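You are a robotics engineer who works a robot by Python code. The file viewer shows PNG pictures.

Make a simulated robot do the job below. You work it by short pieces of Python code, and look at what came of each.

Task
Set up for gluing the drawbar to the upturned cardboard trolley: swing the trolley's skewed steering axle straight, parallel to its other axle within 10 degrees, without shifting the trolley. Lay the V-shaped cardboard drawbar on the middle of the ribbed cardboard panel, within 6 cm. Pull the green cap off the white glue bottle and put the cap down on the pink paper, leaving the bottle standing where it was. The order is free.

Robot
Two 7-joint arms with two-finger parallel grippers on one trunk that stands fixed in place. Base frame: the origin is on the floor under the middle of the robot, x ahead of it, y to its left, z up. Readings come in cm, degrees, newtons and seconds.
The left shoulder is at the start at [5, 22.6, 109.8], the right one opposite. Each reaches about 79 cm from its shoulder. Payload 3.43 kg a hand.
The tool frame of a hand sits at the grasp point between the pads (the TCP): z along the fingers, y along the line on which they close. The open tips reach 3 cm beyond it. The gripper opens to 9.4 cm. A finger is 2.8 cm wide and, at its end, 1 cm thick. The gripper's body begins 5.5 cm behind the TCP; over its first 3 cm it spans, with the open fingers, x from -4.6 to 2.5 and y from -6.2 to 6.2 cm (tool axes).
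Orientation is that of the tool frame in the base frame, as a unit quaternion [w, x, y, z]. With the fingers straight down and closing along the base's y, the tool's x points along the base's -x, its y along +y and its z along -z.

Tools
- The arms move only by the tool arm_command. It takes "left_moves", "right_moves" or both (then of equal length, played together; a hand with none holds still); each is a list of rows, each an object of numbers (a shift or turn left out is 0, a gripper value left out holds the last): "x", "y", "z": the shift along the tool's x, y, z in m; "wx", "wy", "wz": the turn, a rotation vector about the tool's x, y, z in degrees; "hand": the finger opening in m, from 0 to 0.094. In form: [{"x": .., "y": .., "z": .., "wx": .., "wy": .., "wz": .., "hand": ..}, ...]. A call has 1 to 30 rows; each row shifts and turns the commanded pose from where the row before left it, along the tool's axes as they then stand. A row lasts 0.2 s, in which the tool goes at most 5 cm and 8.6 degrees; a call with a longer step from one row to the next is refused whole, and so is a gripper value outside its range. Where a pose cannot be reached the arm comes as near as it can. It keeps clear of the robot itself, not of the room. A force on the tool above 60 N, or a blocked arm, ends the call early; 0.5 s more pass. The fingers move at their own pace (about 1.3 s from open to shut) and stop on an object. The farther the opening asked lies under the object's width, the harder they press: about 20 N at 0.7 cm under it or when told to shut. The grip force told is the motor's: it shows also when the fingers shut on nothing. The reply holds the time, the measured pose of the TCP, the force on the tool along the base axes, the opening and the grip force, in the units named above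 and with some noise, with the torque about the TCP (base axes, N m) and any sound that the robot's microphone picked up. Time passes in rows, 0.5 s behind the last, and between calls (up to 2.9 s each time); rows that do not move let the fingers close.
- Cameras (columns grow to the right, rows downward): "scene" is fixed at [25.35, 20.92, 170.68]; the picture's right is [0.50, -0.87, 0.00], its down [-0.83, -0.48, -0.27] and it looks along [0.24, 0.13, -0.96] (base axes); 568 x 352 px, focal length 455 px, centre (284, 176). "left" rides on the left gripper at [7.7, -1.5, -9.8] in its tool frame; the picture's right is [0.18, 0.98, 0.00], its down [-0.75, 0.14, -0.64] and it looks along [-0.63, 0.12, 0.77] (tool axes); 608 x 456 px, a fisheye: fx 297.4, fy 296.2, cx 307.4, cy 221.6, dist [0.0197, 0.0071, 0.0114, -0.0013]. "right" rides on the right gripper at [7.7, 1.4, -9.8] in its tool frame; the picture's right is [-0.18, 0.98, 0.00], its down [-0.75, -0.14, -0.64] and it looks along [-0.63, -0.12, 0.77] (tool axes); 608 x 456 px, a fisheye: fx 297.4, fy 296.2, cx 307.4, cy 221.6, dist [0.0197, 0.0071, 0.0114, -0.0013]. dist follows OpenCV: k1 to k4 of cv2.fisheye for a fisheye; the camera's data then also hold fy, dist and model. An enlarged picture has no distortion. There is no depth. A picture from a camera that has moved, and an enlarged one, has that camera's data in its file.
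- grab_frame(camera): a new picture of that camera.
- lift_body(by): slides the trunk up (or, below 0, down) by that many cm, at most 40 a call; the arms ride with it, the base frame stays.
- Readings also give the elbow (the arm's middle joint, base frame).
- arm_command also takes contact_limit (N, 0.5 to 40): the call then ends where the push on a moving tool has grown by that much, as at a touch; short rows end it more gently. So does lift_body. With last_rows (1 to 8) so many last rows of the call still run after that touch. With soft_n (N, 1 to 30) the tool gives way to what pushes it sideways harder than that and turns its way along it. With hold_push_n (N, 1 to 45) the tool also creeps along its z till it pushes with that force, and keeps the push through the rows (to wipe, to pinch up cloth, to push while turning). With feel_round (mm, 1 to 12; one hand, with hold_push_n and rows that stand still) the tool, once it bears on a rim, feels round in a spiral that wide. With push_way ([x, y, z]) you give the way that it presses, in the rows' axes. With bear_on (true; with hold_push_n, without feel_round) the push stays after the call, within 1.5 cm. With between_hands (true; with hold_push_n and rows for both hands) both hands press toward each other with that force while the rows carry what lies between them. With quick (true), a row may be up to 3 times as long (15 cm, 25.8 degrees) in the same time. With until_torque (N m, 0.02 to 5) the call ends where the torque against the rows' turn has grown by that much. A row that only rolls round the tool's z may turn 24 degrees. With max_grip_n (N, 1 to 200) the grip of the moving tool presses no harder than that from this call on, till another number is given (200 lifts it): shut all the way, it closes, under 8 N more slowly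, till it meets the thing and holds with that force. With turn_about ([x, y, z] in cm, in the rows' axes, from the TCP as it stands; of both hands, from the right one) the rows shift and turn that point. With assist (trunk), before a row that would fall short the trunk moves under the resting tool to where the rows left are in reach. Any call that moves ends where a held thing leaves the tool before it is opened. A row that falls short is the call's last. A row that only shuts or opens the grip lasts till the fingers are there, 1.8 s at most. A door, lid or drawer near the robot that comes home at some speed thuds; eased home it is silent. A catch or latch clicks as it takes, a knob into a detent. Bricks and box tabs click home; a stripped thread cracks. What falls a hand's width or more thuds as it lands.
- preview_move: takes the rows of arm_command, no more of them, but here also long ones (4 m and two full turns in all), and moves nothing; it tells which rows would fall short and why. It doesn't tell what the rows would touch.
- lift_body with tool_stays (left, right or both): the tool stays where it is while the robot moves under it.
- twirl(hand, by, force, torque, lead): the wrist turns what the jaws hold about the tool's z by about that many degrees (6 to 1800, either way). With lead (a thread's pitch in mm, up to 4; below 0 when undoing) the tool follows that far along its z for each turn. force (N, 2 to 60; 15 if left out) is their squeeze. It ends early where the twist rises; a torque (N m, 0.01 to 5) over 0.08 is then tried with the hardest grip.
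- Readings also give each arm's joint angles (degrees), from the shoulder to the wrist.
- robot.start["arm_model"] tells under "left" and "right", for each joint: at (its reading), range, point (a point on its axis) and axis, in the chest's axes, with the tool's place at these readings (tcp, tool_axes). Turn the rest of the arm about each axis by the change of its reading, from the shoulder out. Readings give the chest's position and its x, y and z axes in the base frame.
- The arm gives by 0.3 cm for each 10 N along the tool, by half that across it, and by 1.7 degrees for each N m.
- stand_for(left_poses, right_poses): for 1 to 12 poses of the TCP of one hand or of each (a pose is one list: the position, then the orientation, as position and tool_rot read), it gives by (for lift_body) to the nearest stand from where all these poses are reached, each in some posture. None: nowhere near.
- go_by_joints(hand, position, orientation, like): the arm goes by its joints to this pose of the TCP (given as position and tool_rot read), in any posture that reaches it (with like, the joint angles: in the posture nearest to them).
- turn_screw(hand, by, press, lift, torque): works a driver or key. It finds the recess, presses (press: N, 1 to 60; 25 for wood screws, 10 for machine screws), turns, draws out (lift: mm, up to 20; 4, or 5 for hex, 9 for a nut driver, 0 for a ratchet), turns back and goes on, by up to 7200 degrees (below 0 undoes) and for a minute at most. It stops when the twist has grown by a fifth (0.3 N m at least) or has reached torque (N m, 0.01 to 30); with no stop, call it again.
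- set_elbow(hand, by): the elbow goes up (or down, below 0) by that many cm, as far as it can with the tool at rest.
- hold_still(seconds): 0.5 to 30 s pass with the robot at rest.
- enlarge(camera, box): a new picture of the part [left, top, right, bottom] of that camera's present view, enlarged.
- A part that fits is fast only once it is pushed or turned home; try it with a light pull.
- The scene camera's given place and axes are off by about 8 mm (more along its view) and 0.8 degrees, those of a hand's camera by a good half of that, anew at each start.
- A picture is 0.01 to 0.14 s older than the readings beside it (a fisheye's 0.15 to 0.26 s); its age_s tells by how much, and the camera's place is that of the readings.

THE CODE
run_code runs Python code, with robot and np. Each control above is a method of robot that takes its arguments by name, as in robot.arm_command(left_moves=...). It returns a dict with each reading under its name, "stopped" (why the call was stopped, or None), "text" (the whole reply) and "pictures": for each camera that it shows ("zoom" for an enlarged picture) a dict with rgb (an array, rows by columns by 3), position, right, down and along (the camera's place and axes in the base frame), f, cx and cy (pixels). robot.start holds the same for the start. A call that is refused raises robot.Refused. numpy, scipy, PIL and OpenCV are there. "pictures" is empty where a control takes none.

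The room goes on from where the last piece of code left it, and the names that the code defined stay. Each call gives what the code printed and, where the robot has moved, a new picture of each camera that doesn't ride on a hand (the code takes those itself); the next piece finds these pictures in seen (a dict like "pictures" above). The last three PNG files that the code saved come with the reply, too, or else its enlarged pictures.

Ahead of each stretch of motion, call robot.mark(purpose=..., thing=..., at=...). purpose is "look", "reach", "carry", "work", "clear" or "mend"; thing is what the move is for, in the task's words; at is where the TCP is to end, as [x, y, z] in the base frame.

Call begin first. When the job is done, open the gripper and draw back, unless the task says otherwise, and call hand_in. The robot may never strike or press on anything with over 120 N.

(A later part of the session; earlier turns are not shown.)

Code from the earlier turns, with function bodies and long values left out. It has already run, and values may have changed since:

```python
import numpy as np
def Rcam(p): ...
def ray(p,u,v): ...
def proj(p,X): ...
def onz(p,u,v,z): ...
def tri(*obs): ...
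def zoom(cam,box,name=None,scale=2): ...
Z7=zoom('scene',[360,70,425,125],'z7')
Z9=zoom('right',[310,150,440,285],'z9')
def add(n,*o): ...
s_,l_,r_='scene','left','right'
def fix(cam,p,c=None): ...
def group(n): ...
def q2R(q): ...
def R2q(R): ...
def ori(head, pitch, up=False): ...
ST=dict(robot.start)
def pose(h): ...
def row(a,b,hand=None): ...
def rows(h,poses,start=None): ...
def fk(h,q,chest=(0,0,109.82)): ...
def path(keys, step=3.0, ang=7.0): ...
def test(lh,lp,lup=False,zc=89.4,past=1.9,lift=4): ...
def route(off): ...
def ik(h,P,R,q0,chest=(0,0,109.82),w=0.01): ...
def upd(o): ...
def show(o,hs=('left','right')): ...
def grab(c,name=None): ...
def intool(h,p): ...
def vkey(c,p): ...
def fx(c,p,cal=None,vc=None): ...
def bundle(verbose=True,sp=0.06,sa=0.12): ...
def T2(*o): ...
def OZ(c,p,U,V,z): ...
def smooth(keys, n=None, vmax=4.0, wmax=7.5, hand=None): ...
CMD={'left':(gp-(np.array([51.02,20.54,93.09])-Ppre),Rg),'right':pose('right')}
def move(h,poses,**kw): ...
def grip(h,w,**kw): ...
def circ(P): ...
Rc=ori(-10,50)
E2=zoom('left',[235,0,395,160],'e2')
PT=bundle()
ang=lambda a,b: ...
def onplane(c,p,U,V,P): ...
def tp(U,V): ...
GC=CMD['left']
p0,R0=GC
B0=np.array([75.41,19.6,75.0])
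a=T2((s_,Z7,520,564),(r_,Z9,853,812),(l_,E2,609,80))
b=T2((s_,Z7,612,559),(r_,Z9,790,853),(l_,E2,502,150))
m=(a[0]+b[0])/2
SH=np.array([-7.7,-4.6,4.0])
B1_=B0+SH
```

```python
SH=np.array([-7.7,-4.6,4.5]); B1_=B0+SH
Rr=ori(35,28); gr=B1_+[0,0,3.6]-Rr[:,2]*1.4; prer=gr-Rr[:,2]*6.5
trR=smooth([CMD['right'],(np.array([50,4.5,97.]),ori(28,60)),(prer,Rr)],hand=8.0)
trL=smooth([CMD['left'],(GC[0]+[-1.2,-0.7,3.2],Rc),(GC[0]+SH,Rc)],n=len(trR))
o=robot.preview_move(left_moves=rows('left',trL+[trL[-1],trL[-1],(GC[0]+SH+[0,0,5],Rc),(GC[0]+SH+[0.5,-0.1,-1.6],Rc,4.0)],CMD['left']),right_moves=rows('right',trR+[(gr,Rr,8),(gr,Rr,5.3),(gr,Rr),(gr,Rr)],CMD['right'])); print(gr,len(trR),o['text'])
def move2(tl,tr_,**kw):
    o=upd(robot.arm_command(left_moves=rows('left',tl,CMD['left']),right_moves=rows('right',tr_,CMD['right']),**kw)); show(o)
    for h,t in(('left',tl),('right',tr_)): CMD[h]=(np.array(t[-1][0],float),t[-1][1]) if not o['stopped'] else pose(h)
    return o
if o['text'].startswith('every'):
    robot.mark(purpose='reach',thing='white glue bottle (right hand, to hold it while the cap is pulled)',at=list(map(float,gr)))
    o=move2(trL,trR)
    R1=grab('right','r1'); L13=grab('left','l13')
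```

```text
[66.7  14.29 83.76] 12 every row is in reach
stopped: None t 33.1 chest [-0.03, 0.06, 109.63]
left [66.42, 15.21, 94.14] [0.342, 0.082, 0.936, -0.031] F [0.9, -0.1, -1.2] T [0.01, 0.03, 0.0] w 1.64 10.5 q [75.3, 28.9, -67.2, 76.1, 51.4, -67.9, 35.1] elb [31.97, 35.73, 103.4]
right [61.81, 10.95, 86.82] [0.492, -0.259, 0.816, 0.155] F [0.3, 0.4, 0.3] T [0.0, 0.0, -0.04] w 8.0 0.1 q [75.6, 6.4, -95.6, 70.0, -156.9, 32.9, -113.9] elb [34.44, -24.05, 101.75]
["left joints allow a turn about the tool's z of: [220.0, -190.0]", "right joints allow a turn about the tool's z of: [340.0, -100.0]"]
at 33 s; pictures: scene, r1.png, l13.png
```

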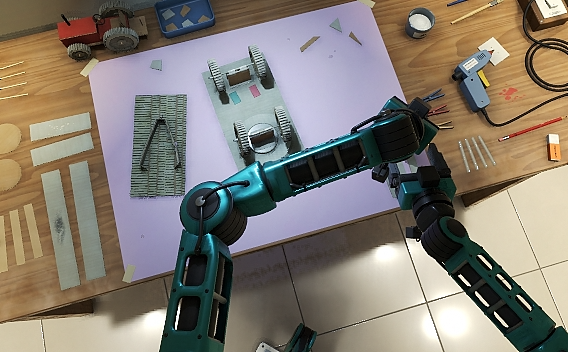

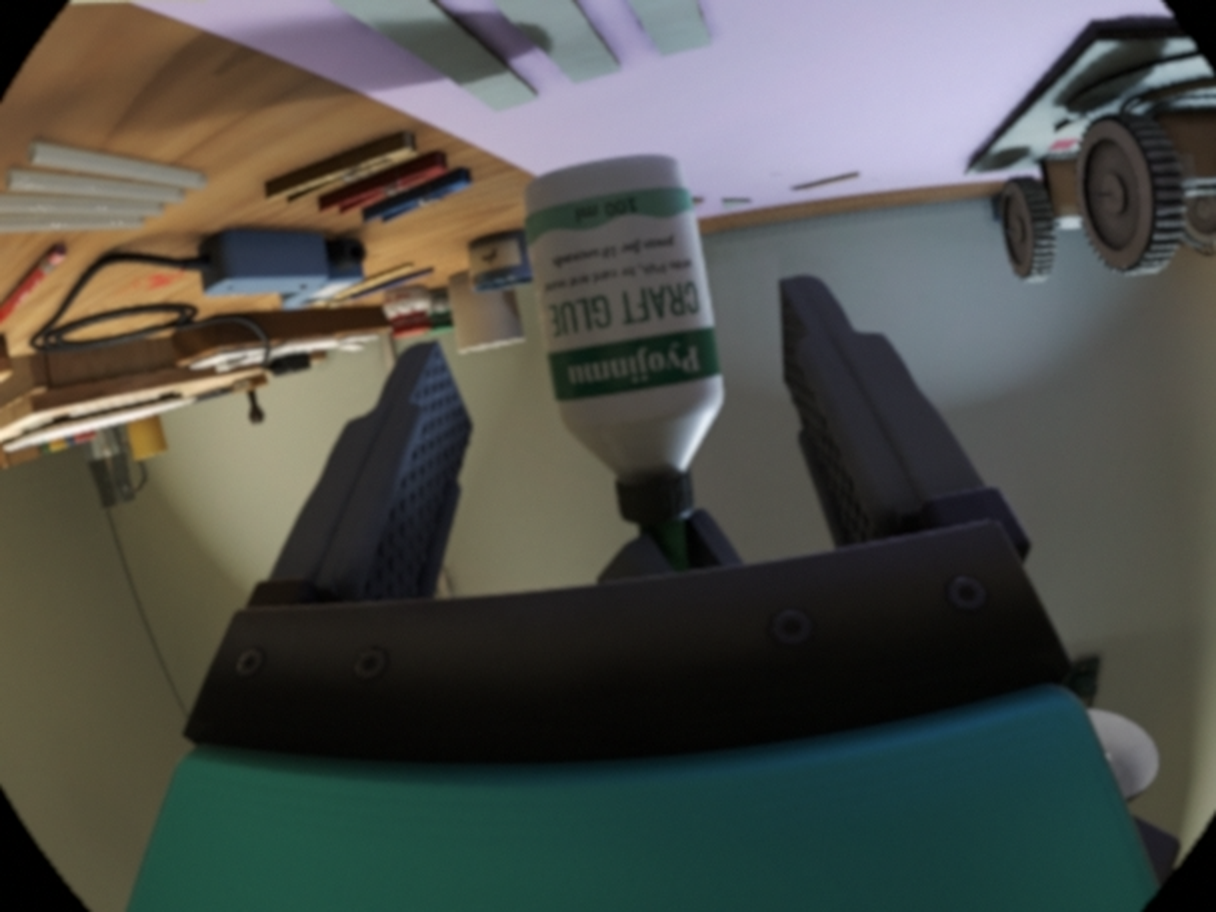

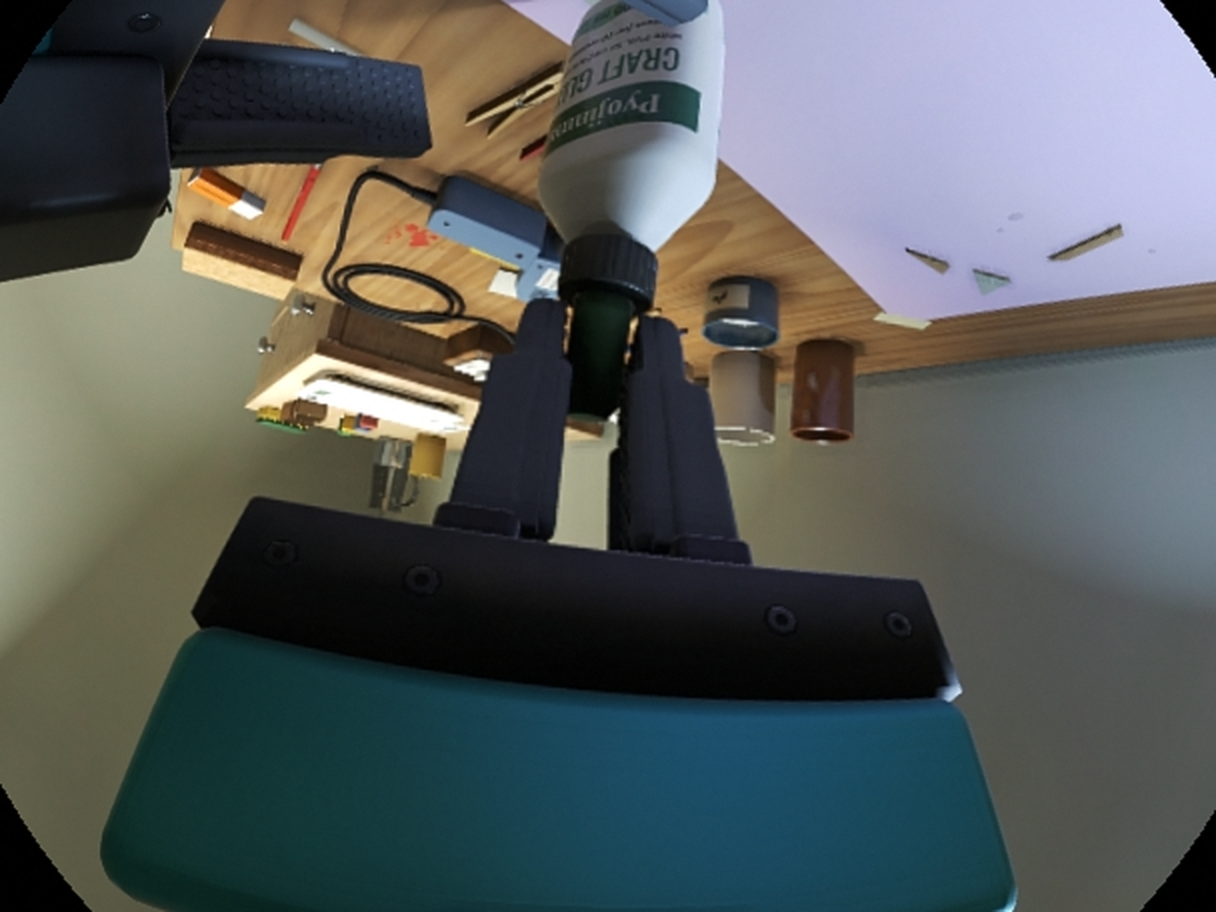

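```python
H1=zoom('right',[235,65,405,290],'h1')
def toolpts(h,pic,axis_w,pts):
    Et=fix(h,intool(h,pic)); p,Rt=pose(h); ax=Rt.T@(np.array(axis_w)-p); n=Rt[:,2].copy(); n[2]=0; n=Rt.T@(n/np.linalg.norm(n)); out=[]
    for U,V in pts:
        o_,dv=ray(Et,U/2,V/2); out.append(o_+dv*((ax-o_)@n)/(dv@n))
    return ax,np.array(out)
ax,P=toolpts('right',R1,B1_+[0,0,3.6],[(527,220),(693,205),(539,300),(709,285),(557,405),(723,385),(616,495),(693,490)])
print(ax); print(P); print((P[::2]+P[1::2])/2)
print('collar by two hands',T2((r_,R1,655,497),(l_,L13,609,268)))
```

```text
[-0.05 -0.08  8.06]
[[ 2.   -2.44  9.15]
 [ 1.56  2.82  8.92]
 [-0.34 -2.51  7.91]
 [-0.74  2.88  7.7 ]
 [-3.4  -2.55  6.29]
 [-3.58  2.83  6.21]
 [-6.31 -1.17  4.76]
 [-6.5   1.38  4.66]]
[[ 1.78  0.19  9.03]
 [-0.54  0.19  7.81]
 [-3.49  0.14  6.25]
 [-6.4   0.1   4.71]]
collar by two hands (array([66.83, 14.95, 90.23]), [0.16, 0.16])
at 33 s; pictures: h1.png
```

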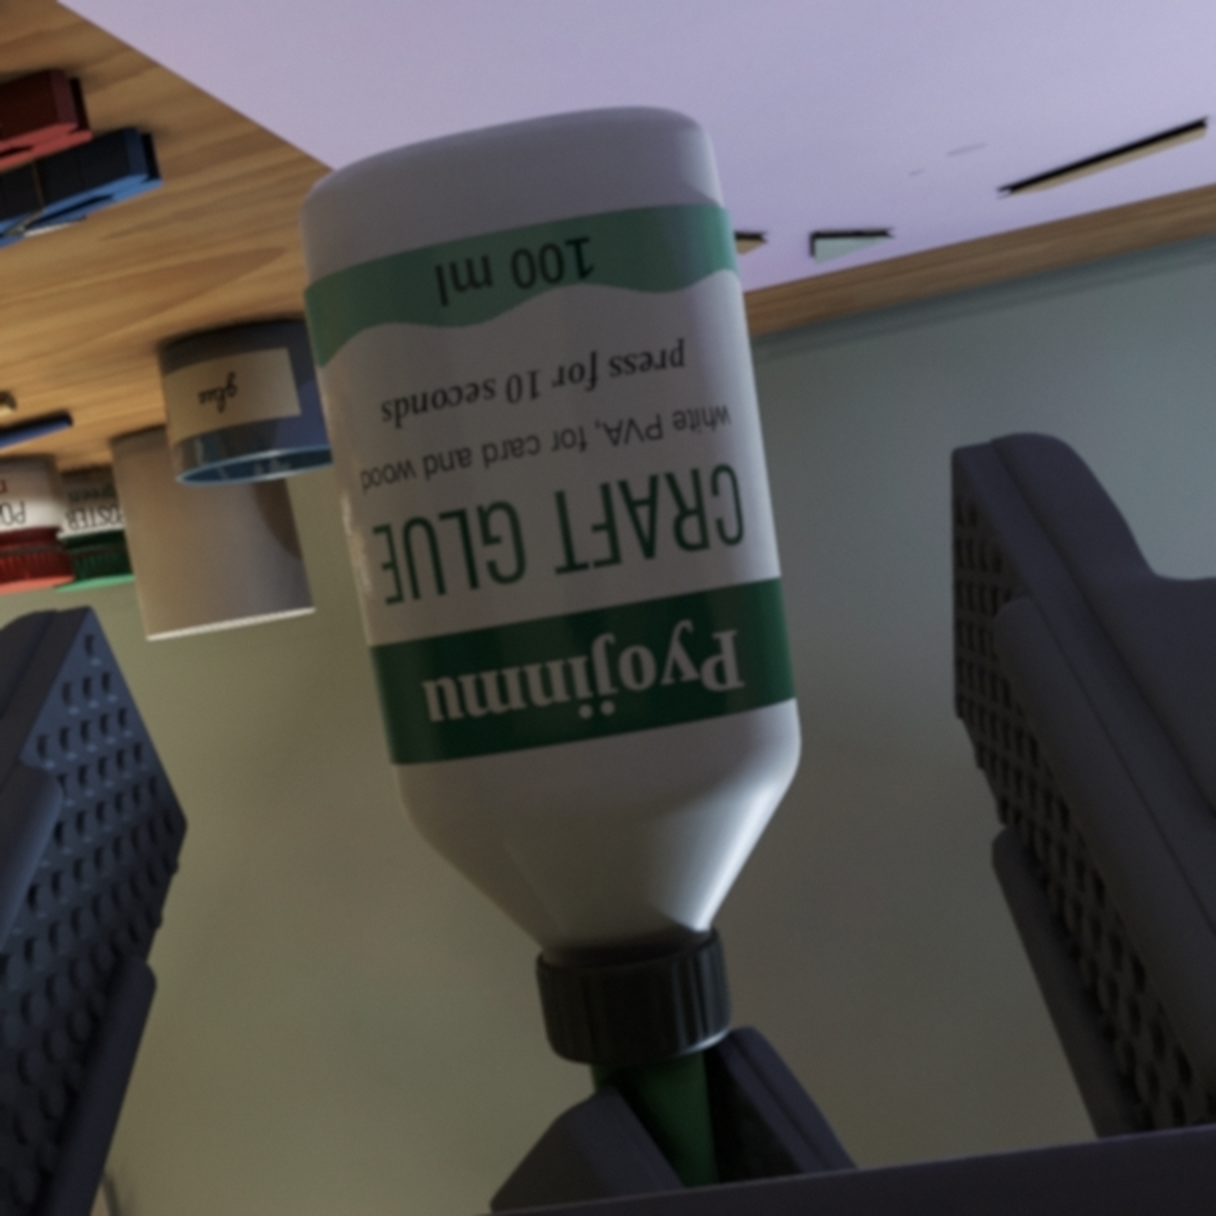

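```python
p0,R0=CMD['right']; tgt=p0+R0[:,2]*6.6+R0[:,1]*0.15
robot.mark(purpose='reach',thing='white glue bottle (right hand, to hold it while the cap is pulled)',at=list(map(float,tgt)))
o=move('right',smooth([CMD['right'],(tgt,R0)],n=6,hand=7.2))
R2=grab('right','r2'); L14=grab('left','l14'); H2=zoom('right',[205,100,425,320],'h2')
```

```text
stopped: None t 34.7 chest [-0.02, 0.05, 109.63]
right [66.69, 14.61, 83.68] [0.492, -0.257, 0.817, 0.158] F [-0.2, -0.2, 0.8] T [-0.03, -0.02, -0.01] w 7.2 0.1 q [74.7, -9.9, -101.7, 38.4, -142.8, 17.3, -123.7] elb [33.49, -15.29, 101.26]
["right joints allow a turn about the tool's z of: [350.0, -110.0]"]
at 35 s; pictures: scene, r2.png, l14.png, h2.png
```

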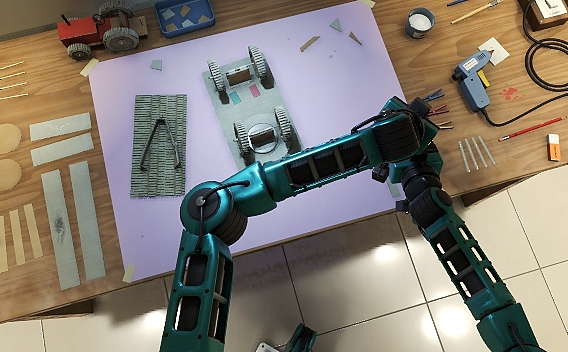

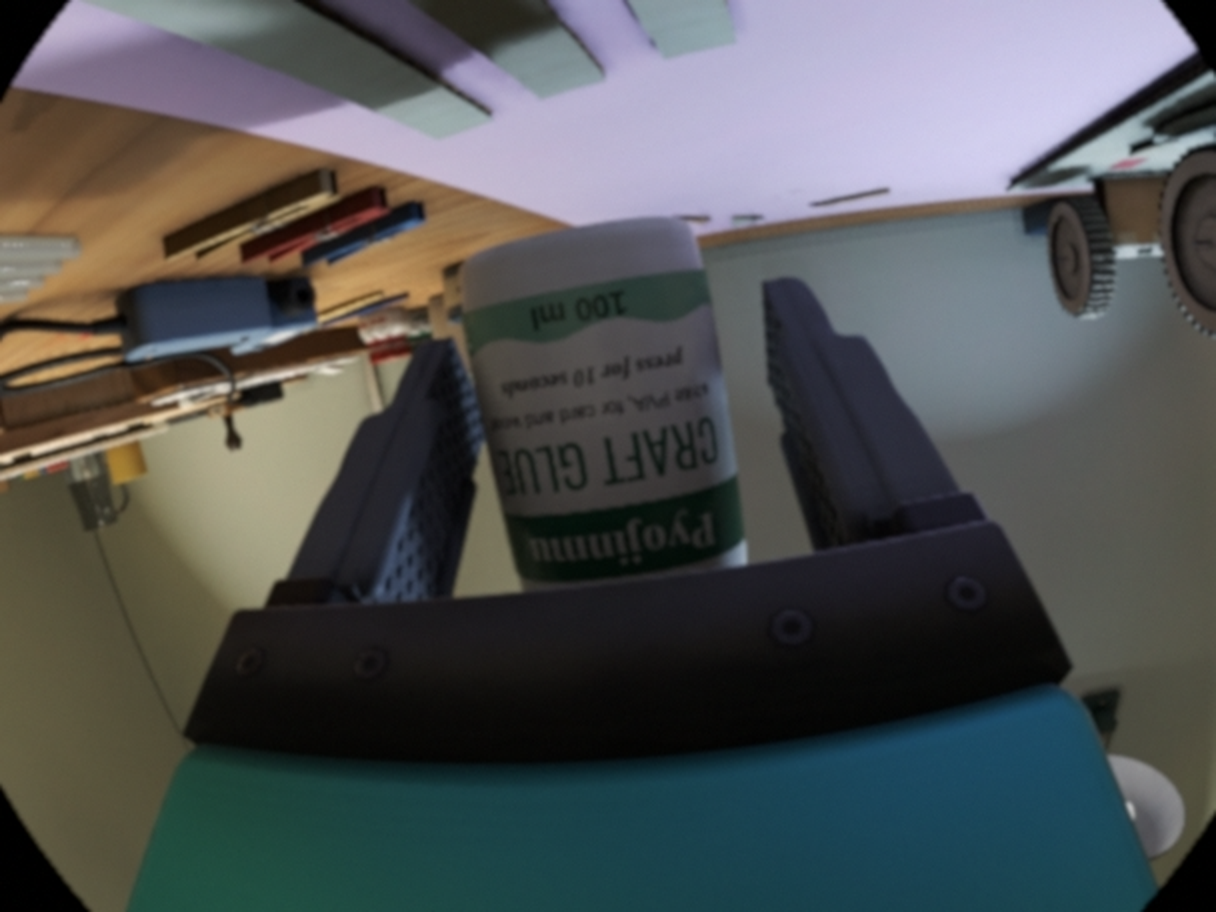

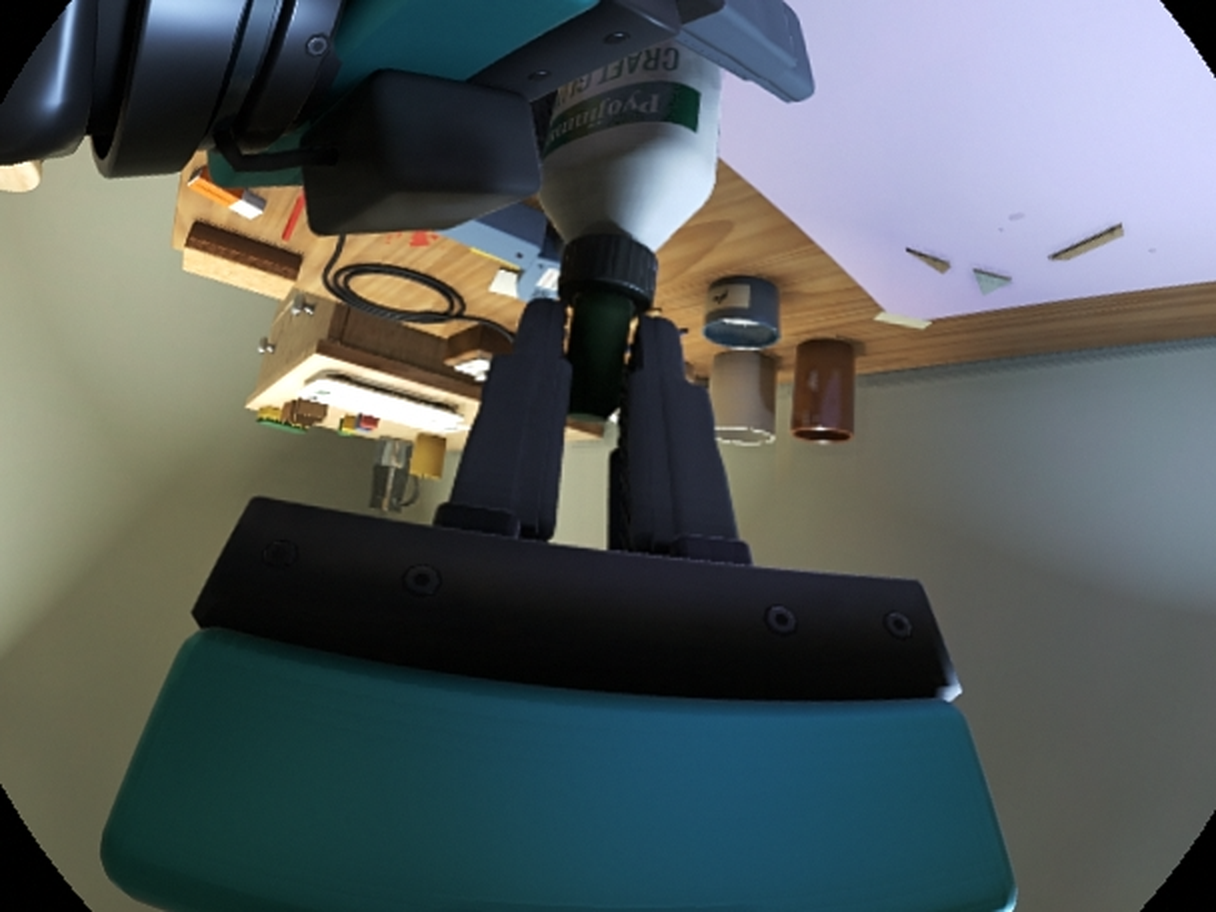

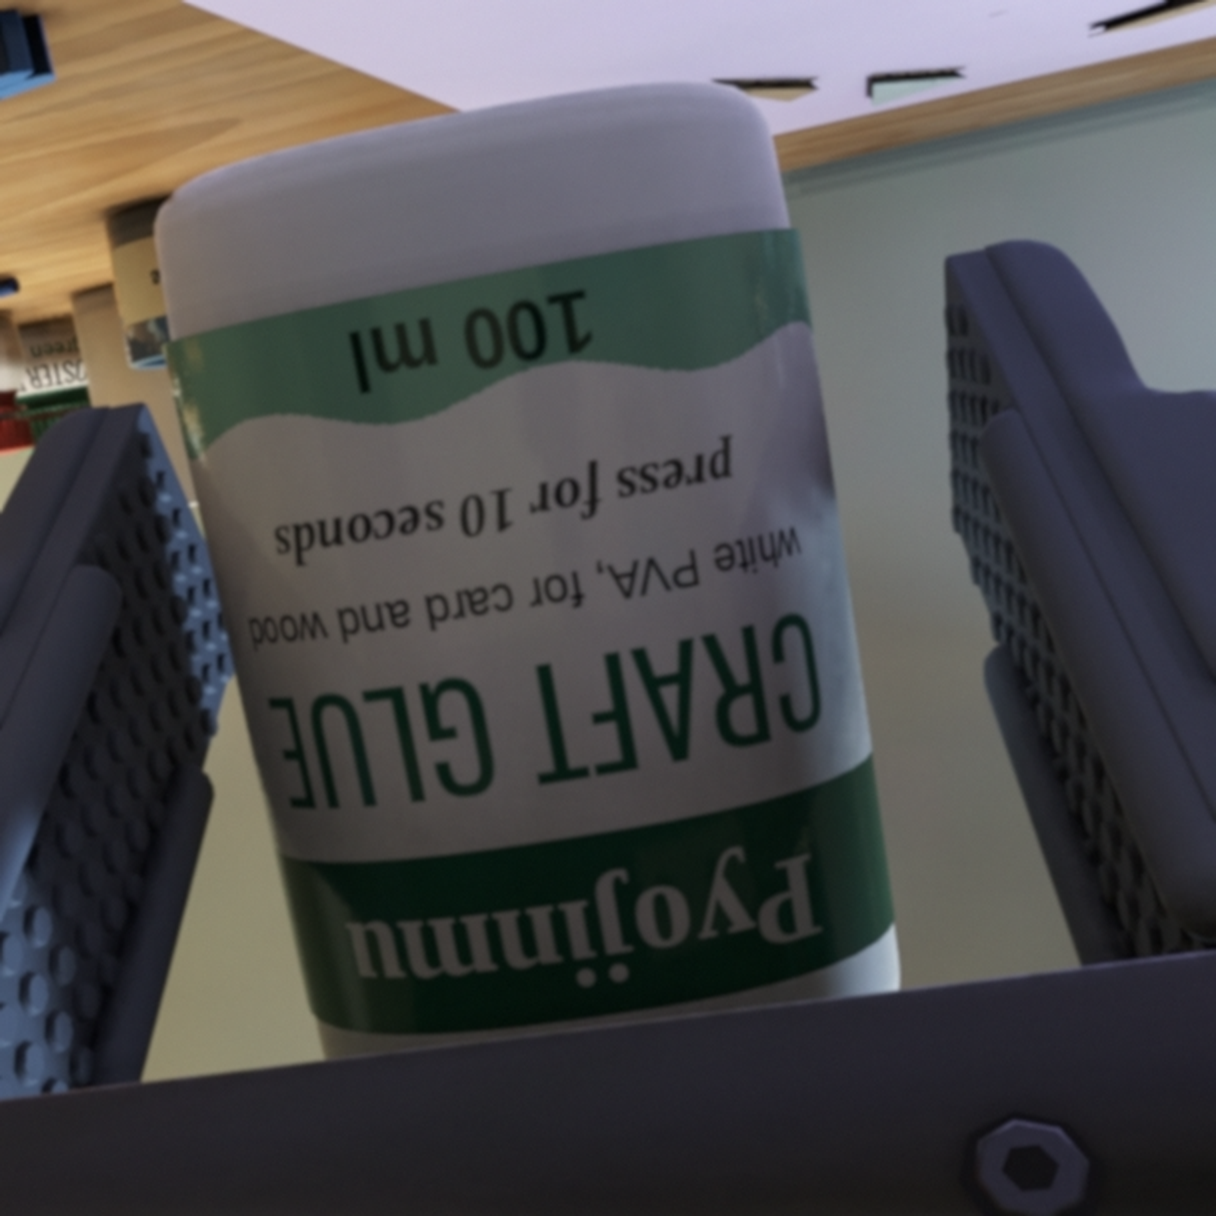

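```python
ax,P=toolpts('right',H2,B1_+[0,0,3.6],[(165,342),(798,229),(235,680),(852,590),(310,1010),(894,925)])
print(ax); print(P); print((P[::2]+P[1::2])/2)
Et=fix(r_,intool(r_,H2)); print(onz(Et,143/2,403/2,3.03),onz(Et,946/2,258/2,3.03))
```

```text
[ 0.02 -0.27  1.21]
[[ 2.2  -3.05  2.37]
 [ 2.18  2.39  2.34]
 [-0.46 -3.09  0.96]
 [-0.5   2.43  0.93]
 [-3.32 -3.07 -0.54]
 [-3.22  2.4  -0.51]]
[[ 2.19 -0.33  2.35]
 [-0.48 -0.33  0.94]
 [-3.27 -0.33 -0.52]]
[ 1.35 -3.73  3.03] [1.35 3.7  3.03]
at 35 s; pictures: none, as the robot has not moved
```

```python
p0,R0=CMD['right']; tgt=p0+R0[:,1]*-0.29
o=move('right',[(tgt,R0,6.6),(tgt,R0,6.3),(tgt,R0,0.0)],max_grip_n=18); show(o,('left',))
R3=grab('right','r3'); L15=grab('left','l15')
```

```text
stopped: None t 35.7 chest [-0.02, 0.05, 109.63]
right [66.77, 14.25, 83.71] [0.492, -0.258, 0.816, 0.158] F [1.0, 1.7, -0.4] T [0.01, -0.02, 0.01] w 5.54 16.6 q [74.8, -9.8, -102.1, 38.1, -141.9, 16.9, -124.2] elb [33.24, -15.63, 101.46]
["right joints allow a turn about the tool's z of: [350.0, -110.0]"]
stopped: None t 35.7 chest [-0.02, 0.05, 109.63]
left [66.26, 15.12, 94.32] [0.342, 0.082, 0.935, -0.032] F [0.7, 0.5, -0.7] T [-0.06, -0.02, -0.01] w 1.64 11.3 q [75.3, 28.9, -67.1, 76.0, 51.4, -67.7, 35.0] elb [31.97, 35.73, 103.4]
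["right joints allow a turn about the tool's z of: [350.0, -110.0]"]
at 36 s; pictures: scene, r3.png, l15.png
```

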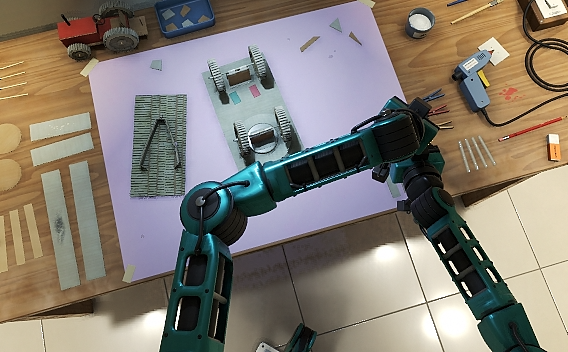

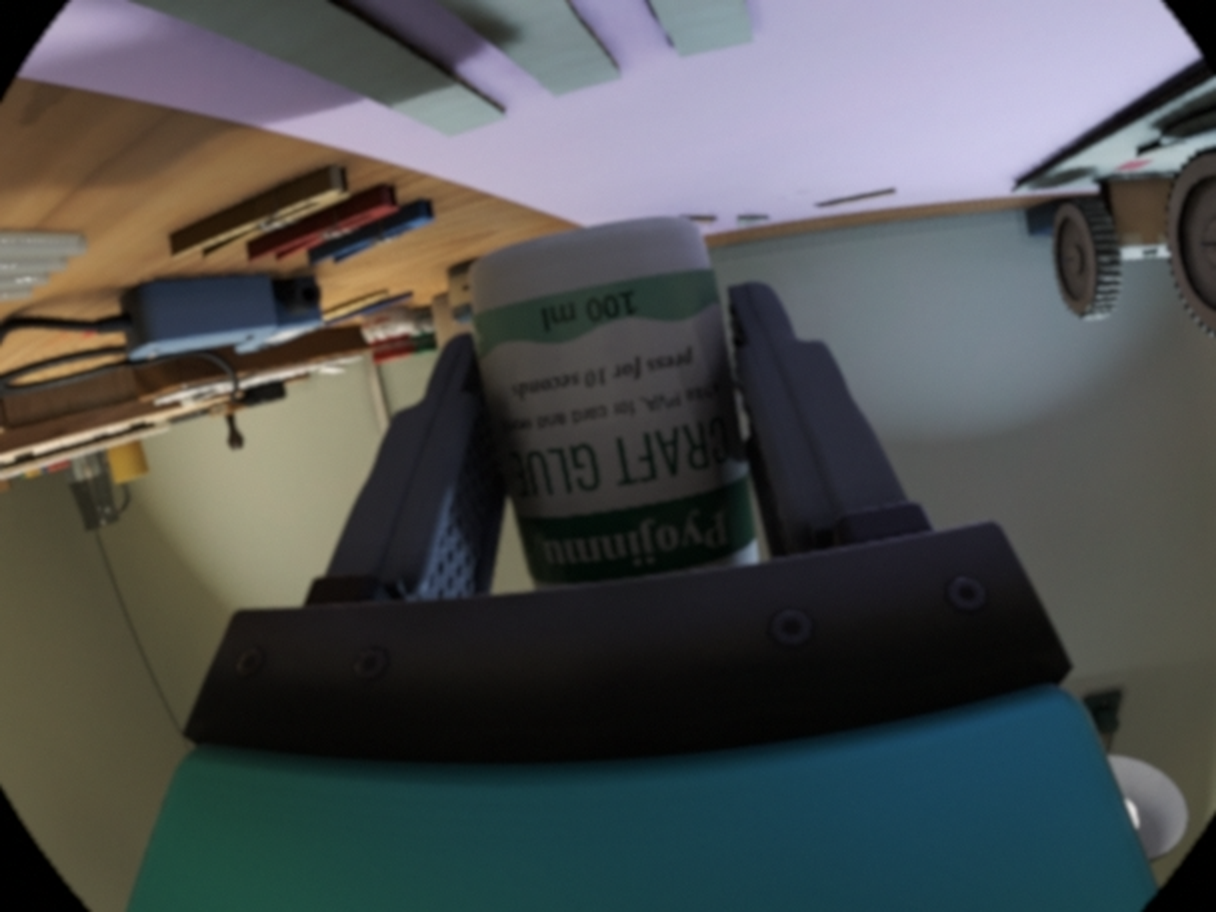

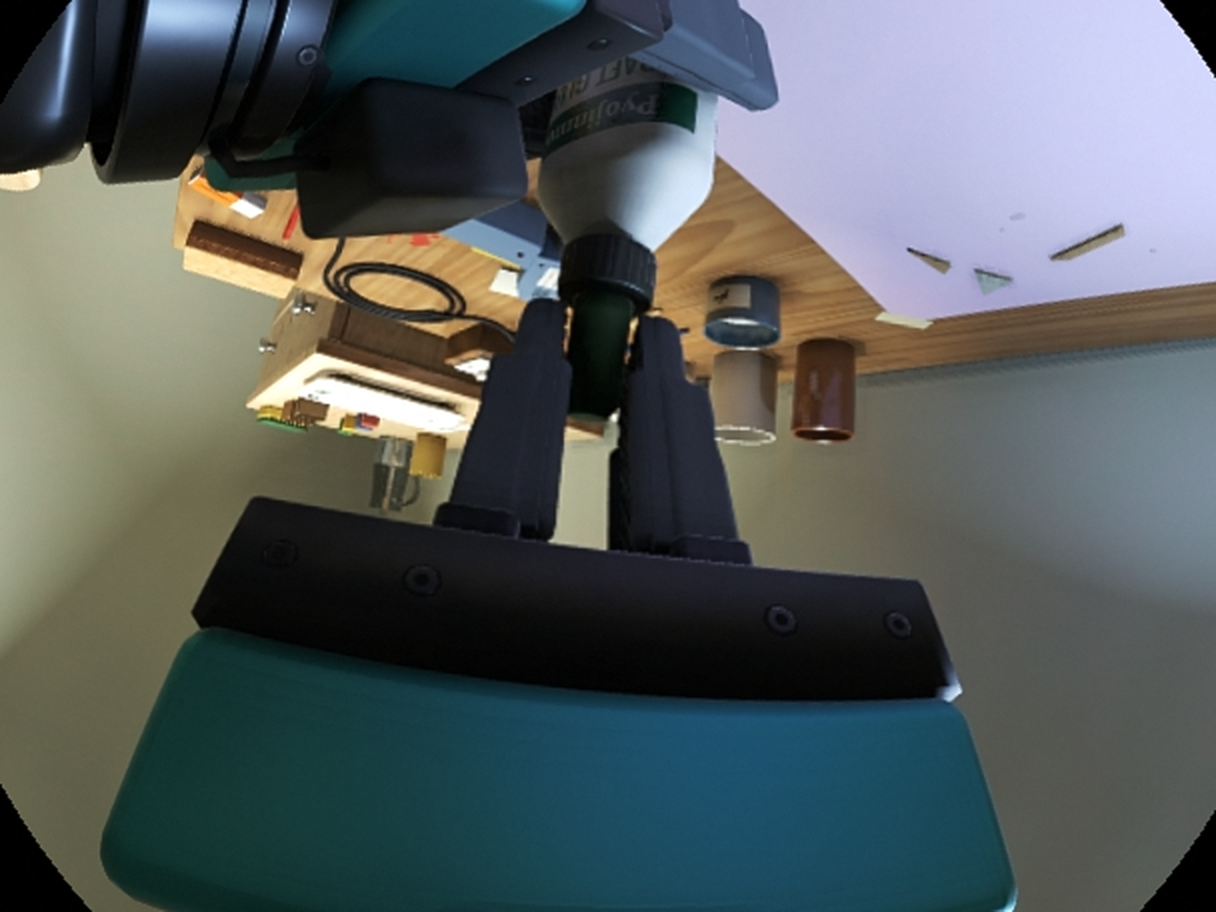

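```python
p0,R0=CMD['left']; PULL0=p0.copy()
robot.mark(purpose='work',thing='green cap',at=list(map(float,p0+[0,0,4.5])))
o=move('left',[(p0+[0,0,dz],R0,0.0) for dz in (0.05,0.2,0.4,0.6,0.85,1.1)],max_grip_n=20); show(o,('right',))
E8=zoom('left',[225,50,385,230],'e8')
```

```text
stopped: None t 37.4 chest [-0.02, 0.05, 109.63]
left [66.39, 15.13, 95.5] [0.342, 0.082, 0.935, -0.032] F [-0.3, -0.4, -0.7] T [-0.03, -0.01, -0.01] w 1.6 20.1 q [76.4, 28.6, -66.6, 76.0, 52.0, -69.0, 34.7] elb [32.0, 35.61, 103.96]
["left joints allow a turn about the tool's z of: [220.0, -190.0]", 'heard: pop']
stopped: None t 37.4 chest [-0.02, 0.05, 109.63]
right [66.76, 14.24, 83.7] [0.492, -0.256, 0.817, 0.157] F [-0.1, 0.5, 0.5] T [0.0, -0.01, -0.04] w 5.55 15.6 q [74.8, -9.8, -102.1, 38.1, -141.9, 16.9, -124.2] elb [33.65, -15.7, 101.4]
["left joints allow a turn about the tool's z of: [220.0, -190.0]", 'heard: pop']
at 37 s; pictures: scene, e8.png
```

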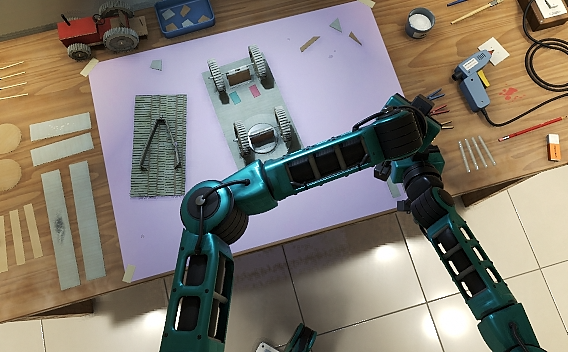

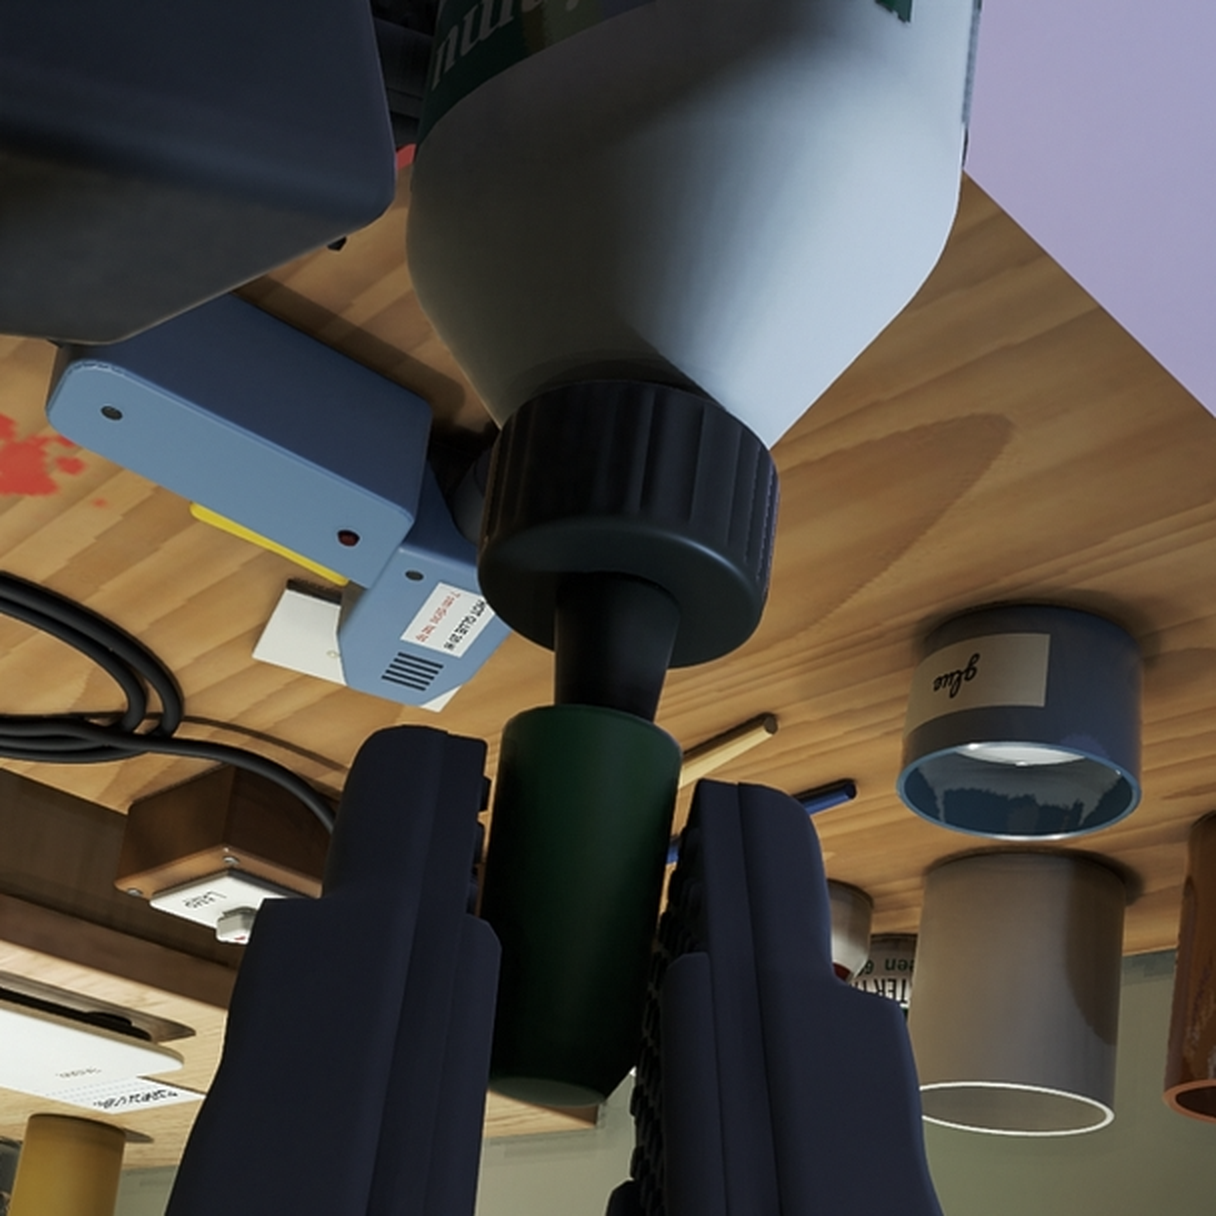

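```python
PD=np.array([71.2,27.7,79.6])
tr=smooth([CMD['left'],(PULL0+[0,0,3.6],Rc),(PULL0+[0.3,1.5,4.8],Rc),(np.array([69.2,23.5,96.]),Rc),(PD+[-0.2,-0.3,7],Rc),(PD,Rc)],vmax=3.0)
print([t[0].round(1) for t in tr])
pv=robot.preview_move(left_moves=rows('left',tr+[(PD-[0,0,1.3],Rc)],CMD['left']))['text']; print(pv)
```

```text
[array([66.3, 15.1, 96.7]), array([66.3, 15.3, 98.4]), array([67. , 17.9, 99.1]), array([68. , 20.8, 97.9]), array([69.1, 23.2, 96.3]), array([69.8, 24.8, 94.3]), array([70.4, 26.1, 91.6]), array([70.8, 27.1, 88.5]), array([71. , 27.5, 85.6]), array([71.2, 27.6, 82.6]), array([71.2, 27.7, 80.6]), array([71.2, 27.7, 79.6])]
every row is in reach
at 37 s; pictures: scene
```

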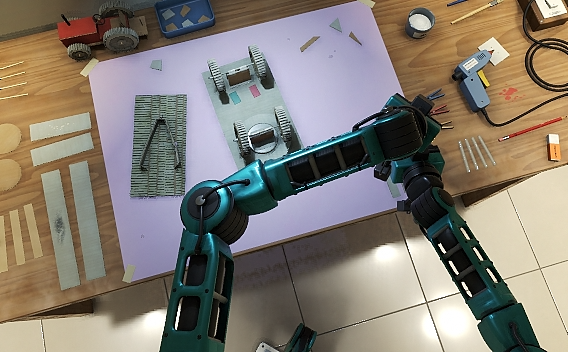

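```python
robot.mark(purpose='carry',thing='green cap',at=[71.2,27.7,78.6])
up=[(PULL0+[0,0,dz],Rc) for dz in (1.9,3.0,4.0)]
tr=up+smooth([up[-1],(PULL0+[0.5,2.2,4.8],Rc),(np.array([69.2,23.5,96.]),Rc),(PD+[-0.2,-0.3,7],Rc),(PD,Rc)],vmax=3.0)
o=move('left',tr); show(o,('right',))
L16=grab('left','l16'); R4=grab('right','r4')
```

```text
stopped: None t 40.7 chest [0.03, 0.01, 109.77]
left [71.25, 27.76, 79.39] [0.342, 0.082, 0.935, -0.032] F [-0.1, 0.5, 0.1] T [0.02, 0.03, -0.02] w 1.6 19.8 q [64.4, 27.1, -64.2, 43.9, 62.2, -42.5, 4.5] elb [30.62, 34.93, 98.46]
["left joints allow a turn about the tool's z of: [180.0, -180.0]"]
stopped: None t 40.7 chest [0.03, 0.01, 109.77]
right [66.77, 14.23, 83.71] [0.492, -0.256, 0.817, 0.157] F [0.9, -0.6, -0.2] T [-0.01, 0.01, 0.04] w 5.55 15.6 q [74.6, -9.9, -102.1, 37.8, -141.9, 16.7, -124.3] elb [33.39, -15.33, 101.51]
["left joints allow a turn about the tool's z of: [180.0, -180.0]"]
at 41 s; pictures: scene, l16.png, r4.png
```

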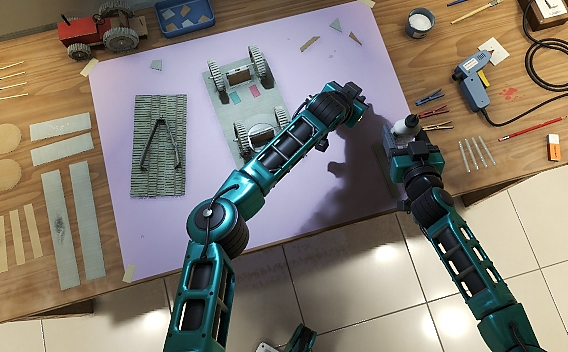

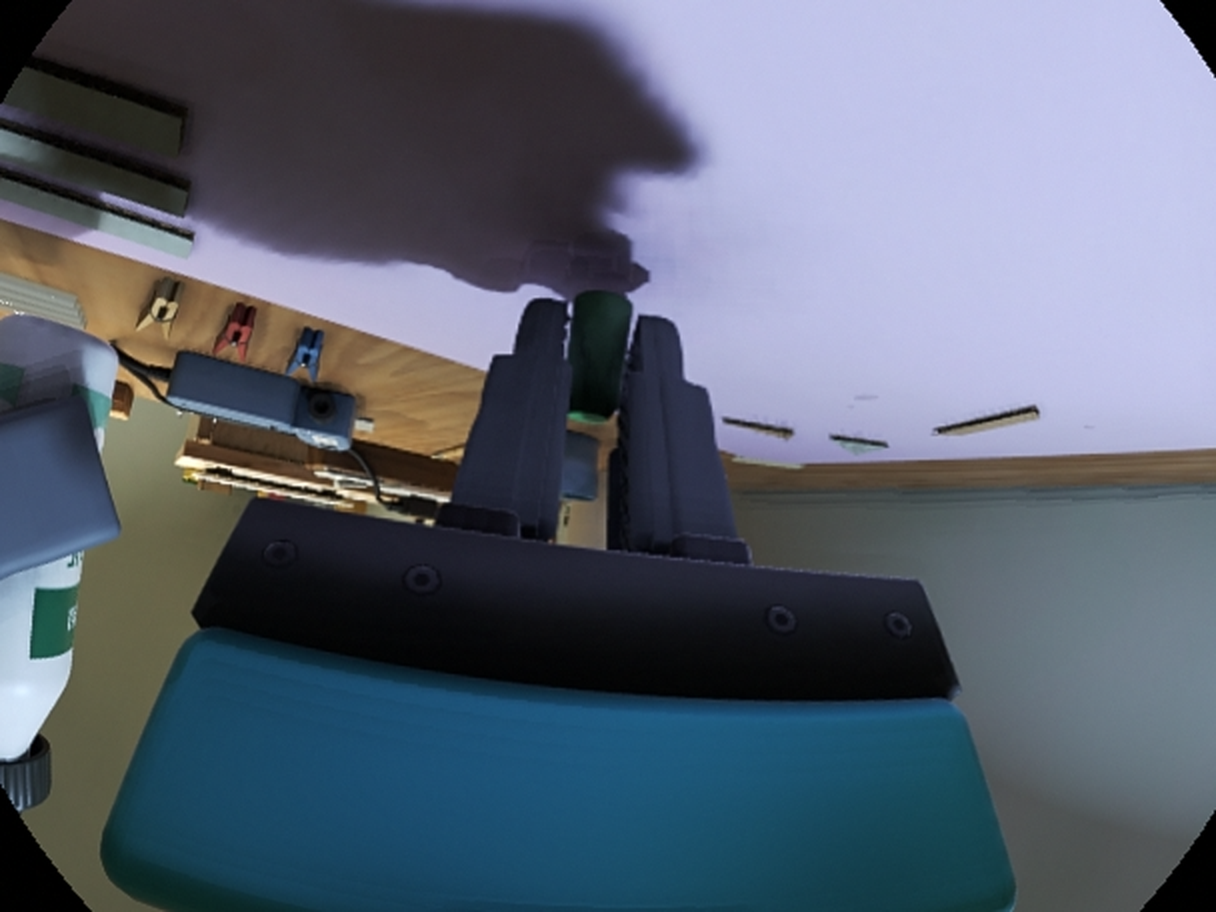

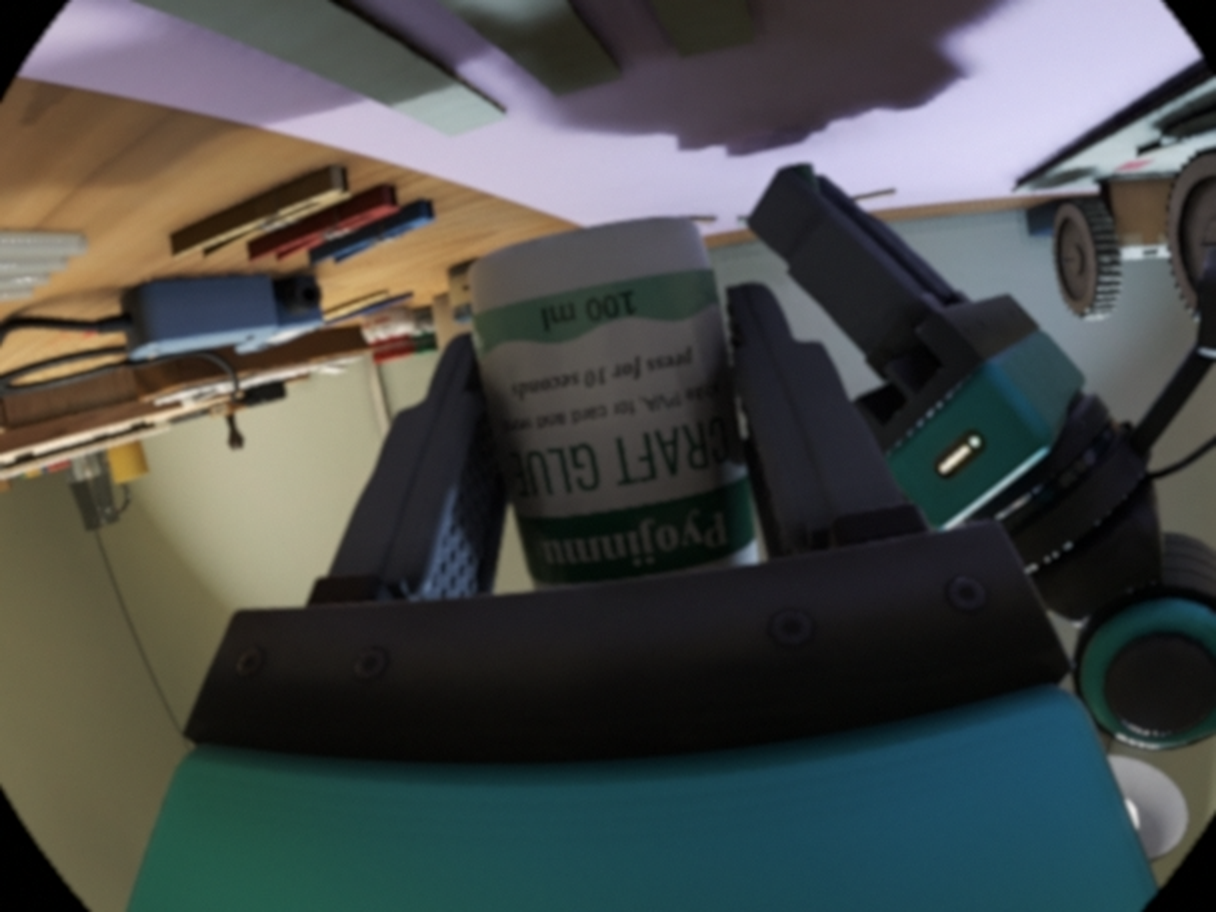

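```python
o=move('left',[(PD-[0,0,dz],Rc) for dz in (0.35,0.6,0.75,0.88,1.0,1.12,1.24,1.36)],contact_limit=2.5)
E9=zoom('left',[245,110,365,230],'e9'); E10=zoom('right',[355,45,445,135],'e10')
```

```text
stopped: stopped in row 8 (left hand): the force on the tool changed by as much as was asked; the commanded pose now lies on the row's line, as far along as the tool got t 42.9 chest [0.02, 0.01, 109.77]
left [71.43, 27.7, 78.47] [0.342, 0.082, 0.935, -0.032] F [-0.3, -0.3, 0.9] T [0.0, 0.0, -0.01] w 1.6 20.4 q [63.9, 26.0, -63.9, 41.5, 62.6, -41.3, 3.0] elb [30.66, 34.33, 98.2]
["left joints allow a turn about the tool's z of: [180.0, -180.0]", "stopped in row 8 (left hand): the force on the tool changed by as much as was asked; the commanded pose now lies on the row's line, as far along as the tool got"]
at 43 s; pictures: scene, e9.png, e10.png
```

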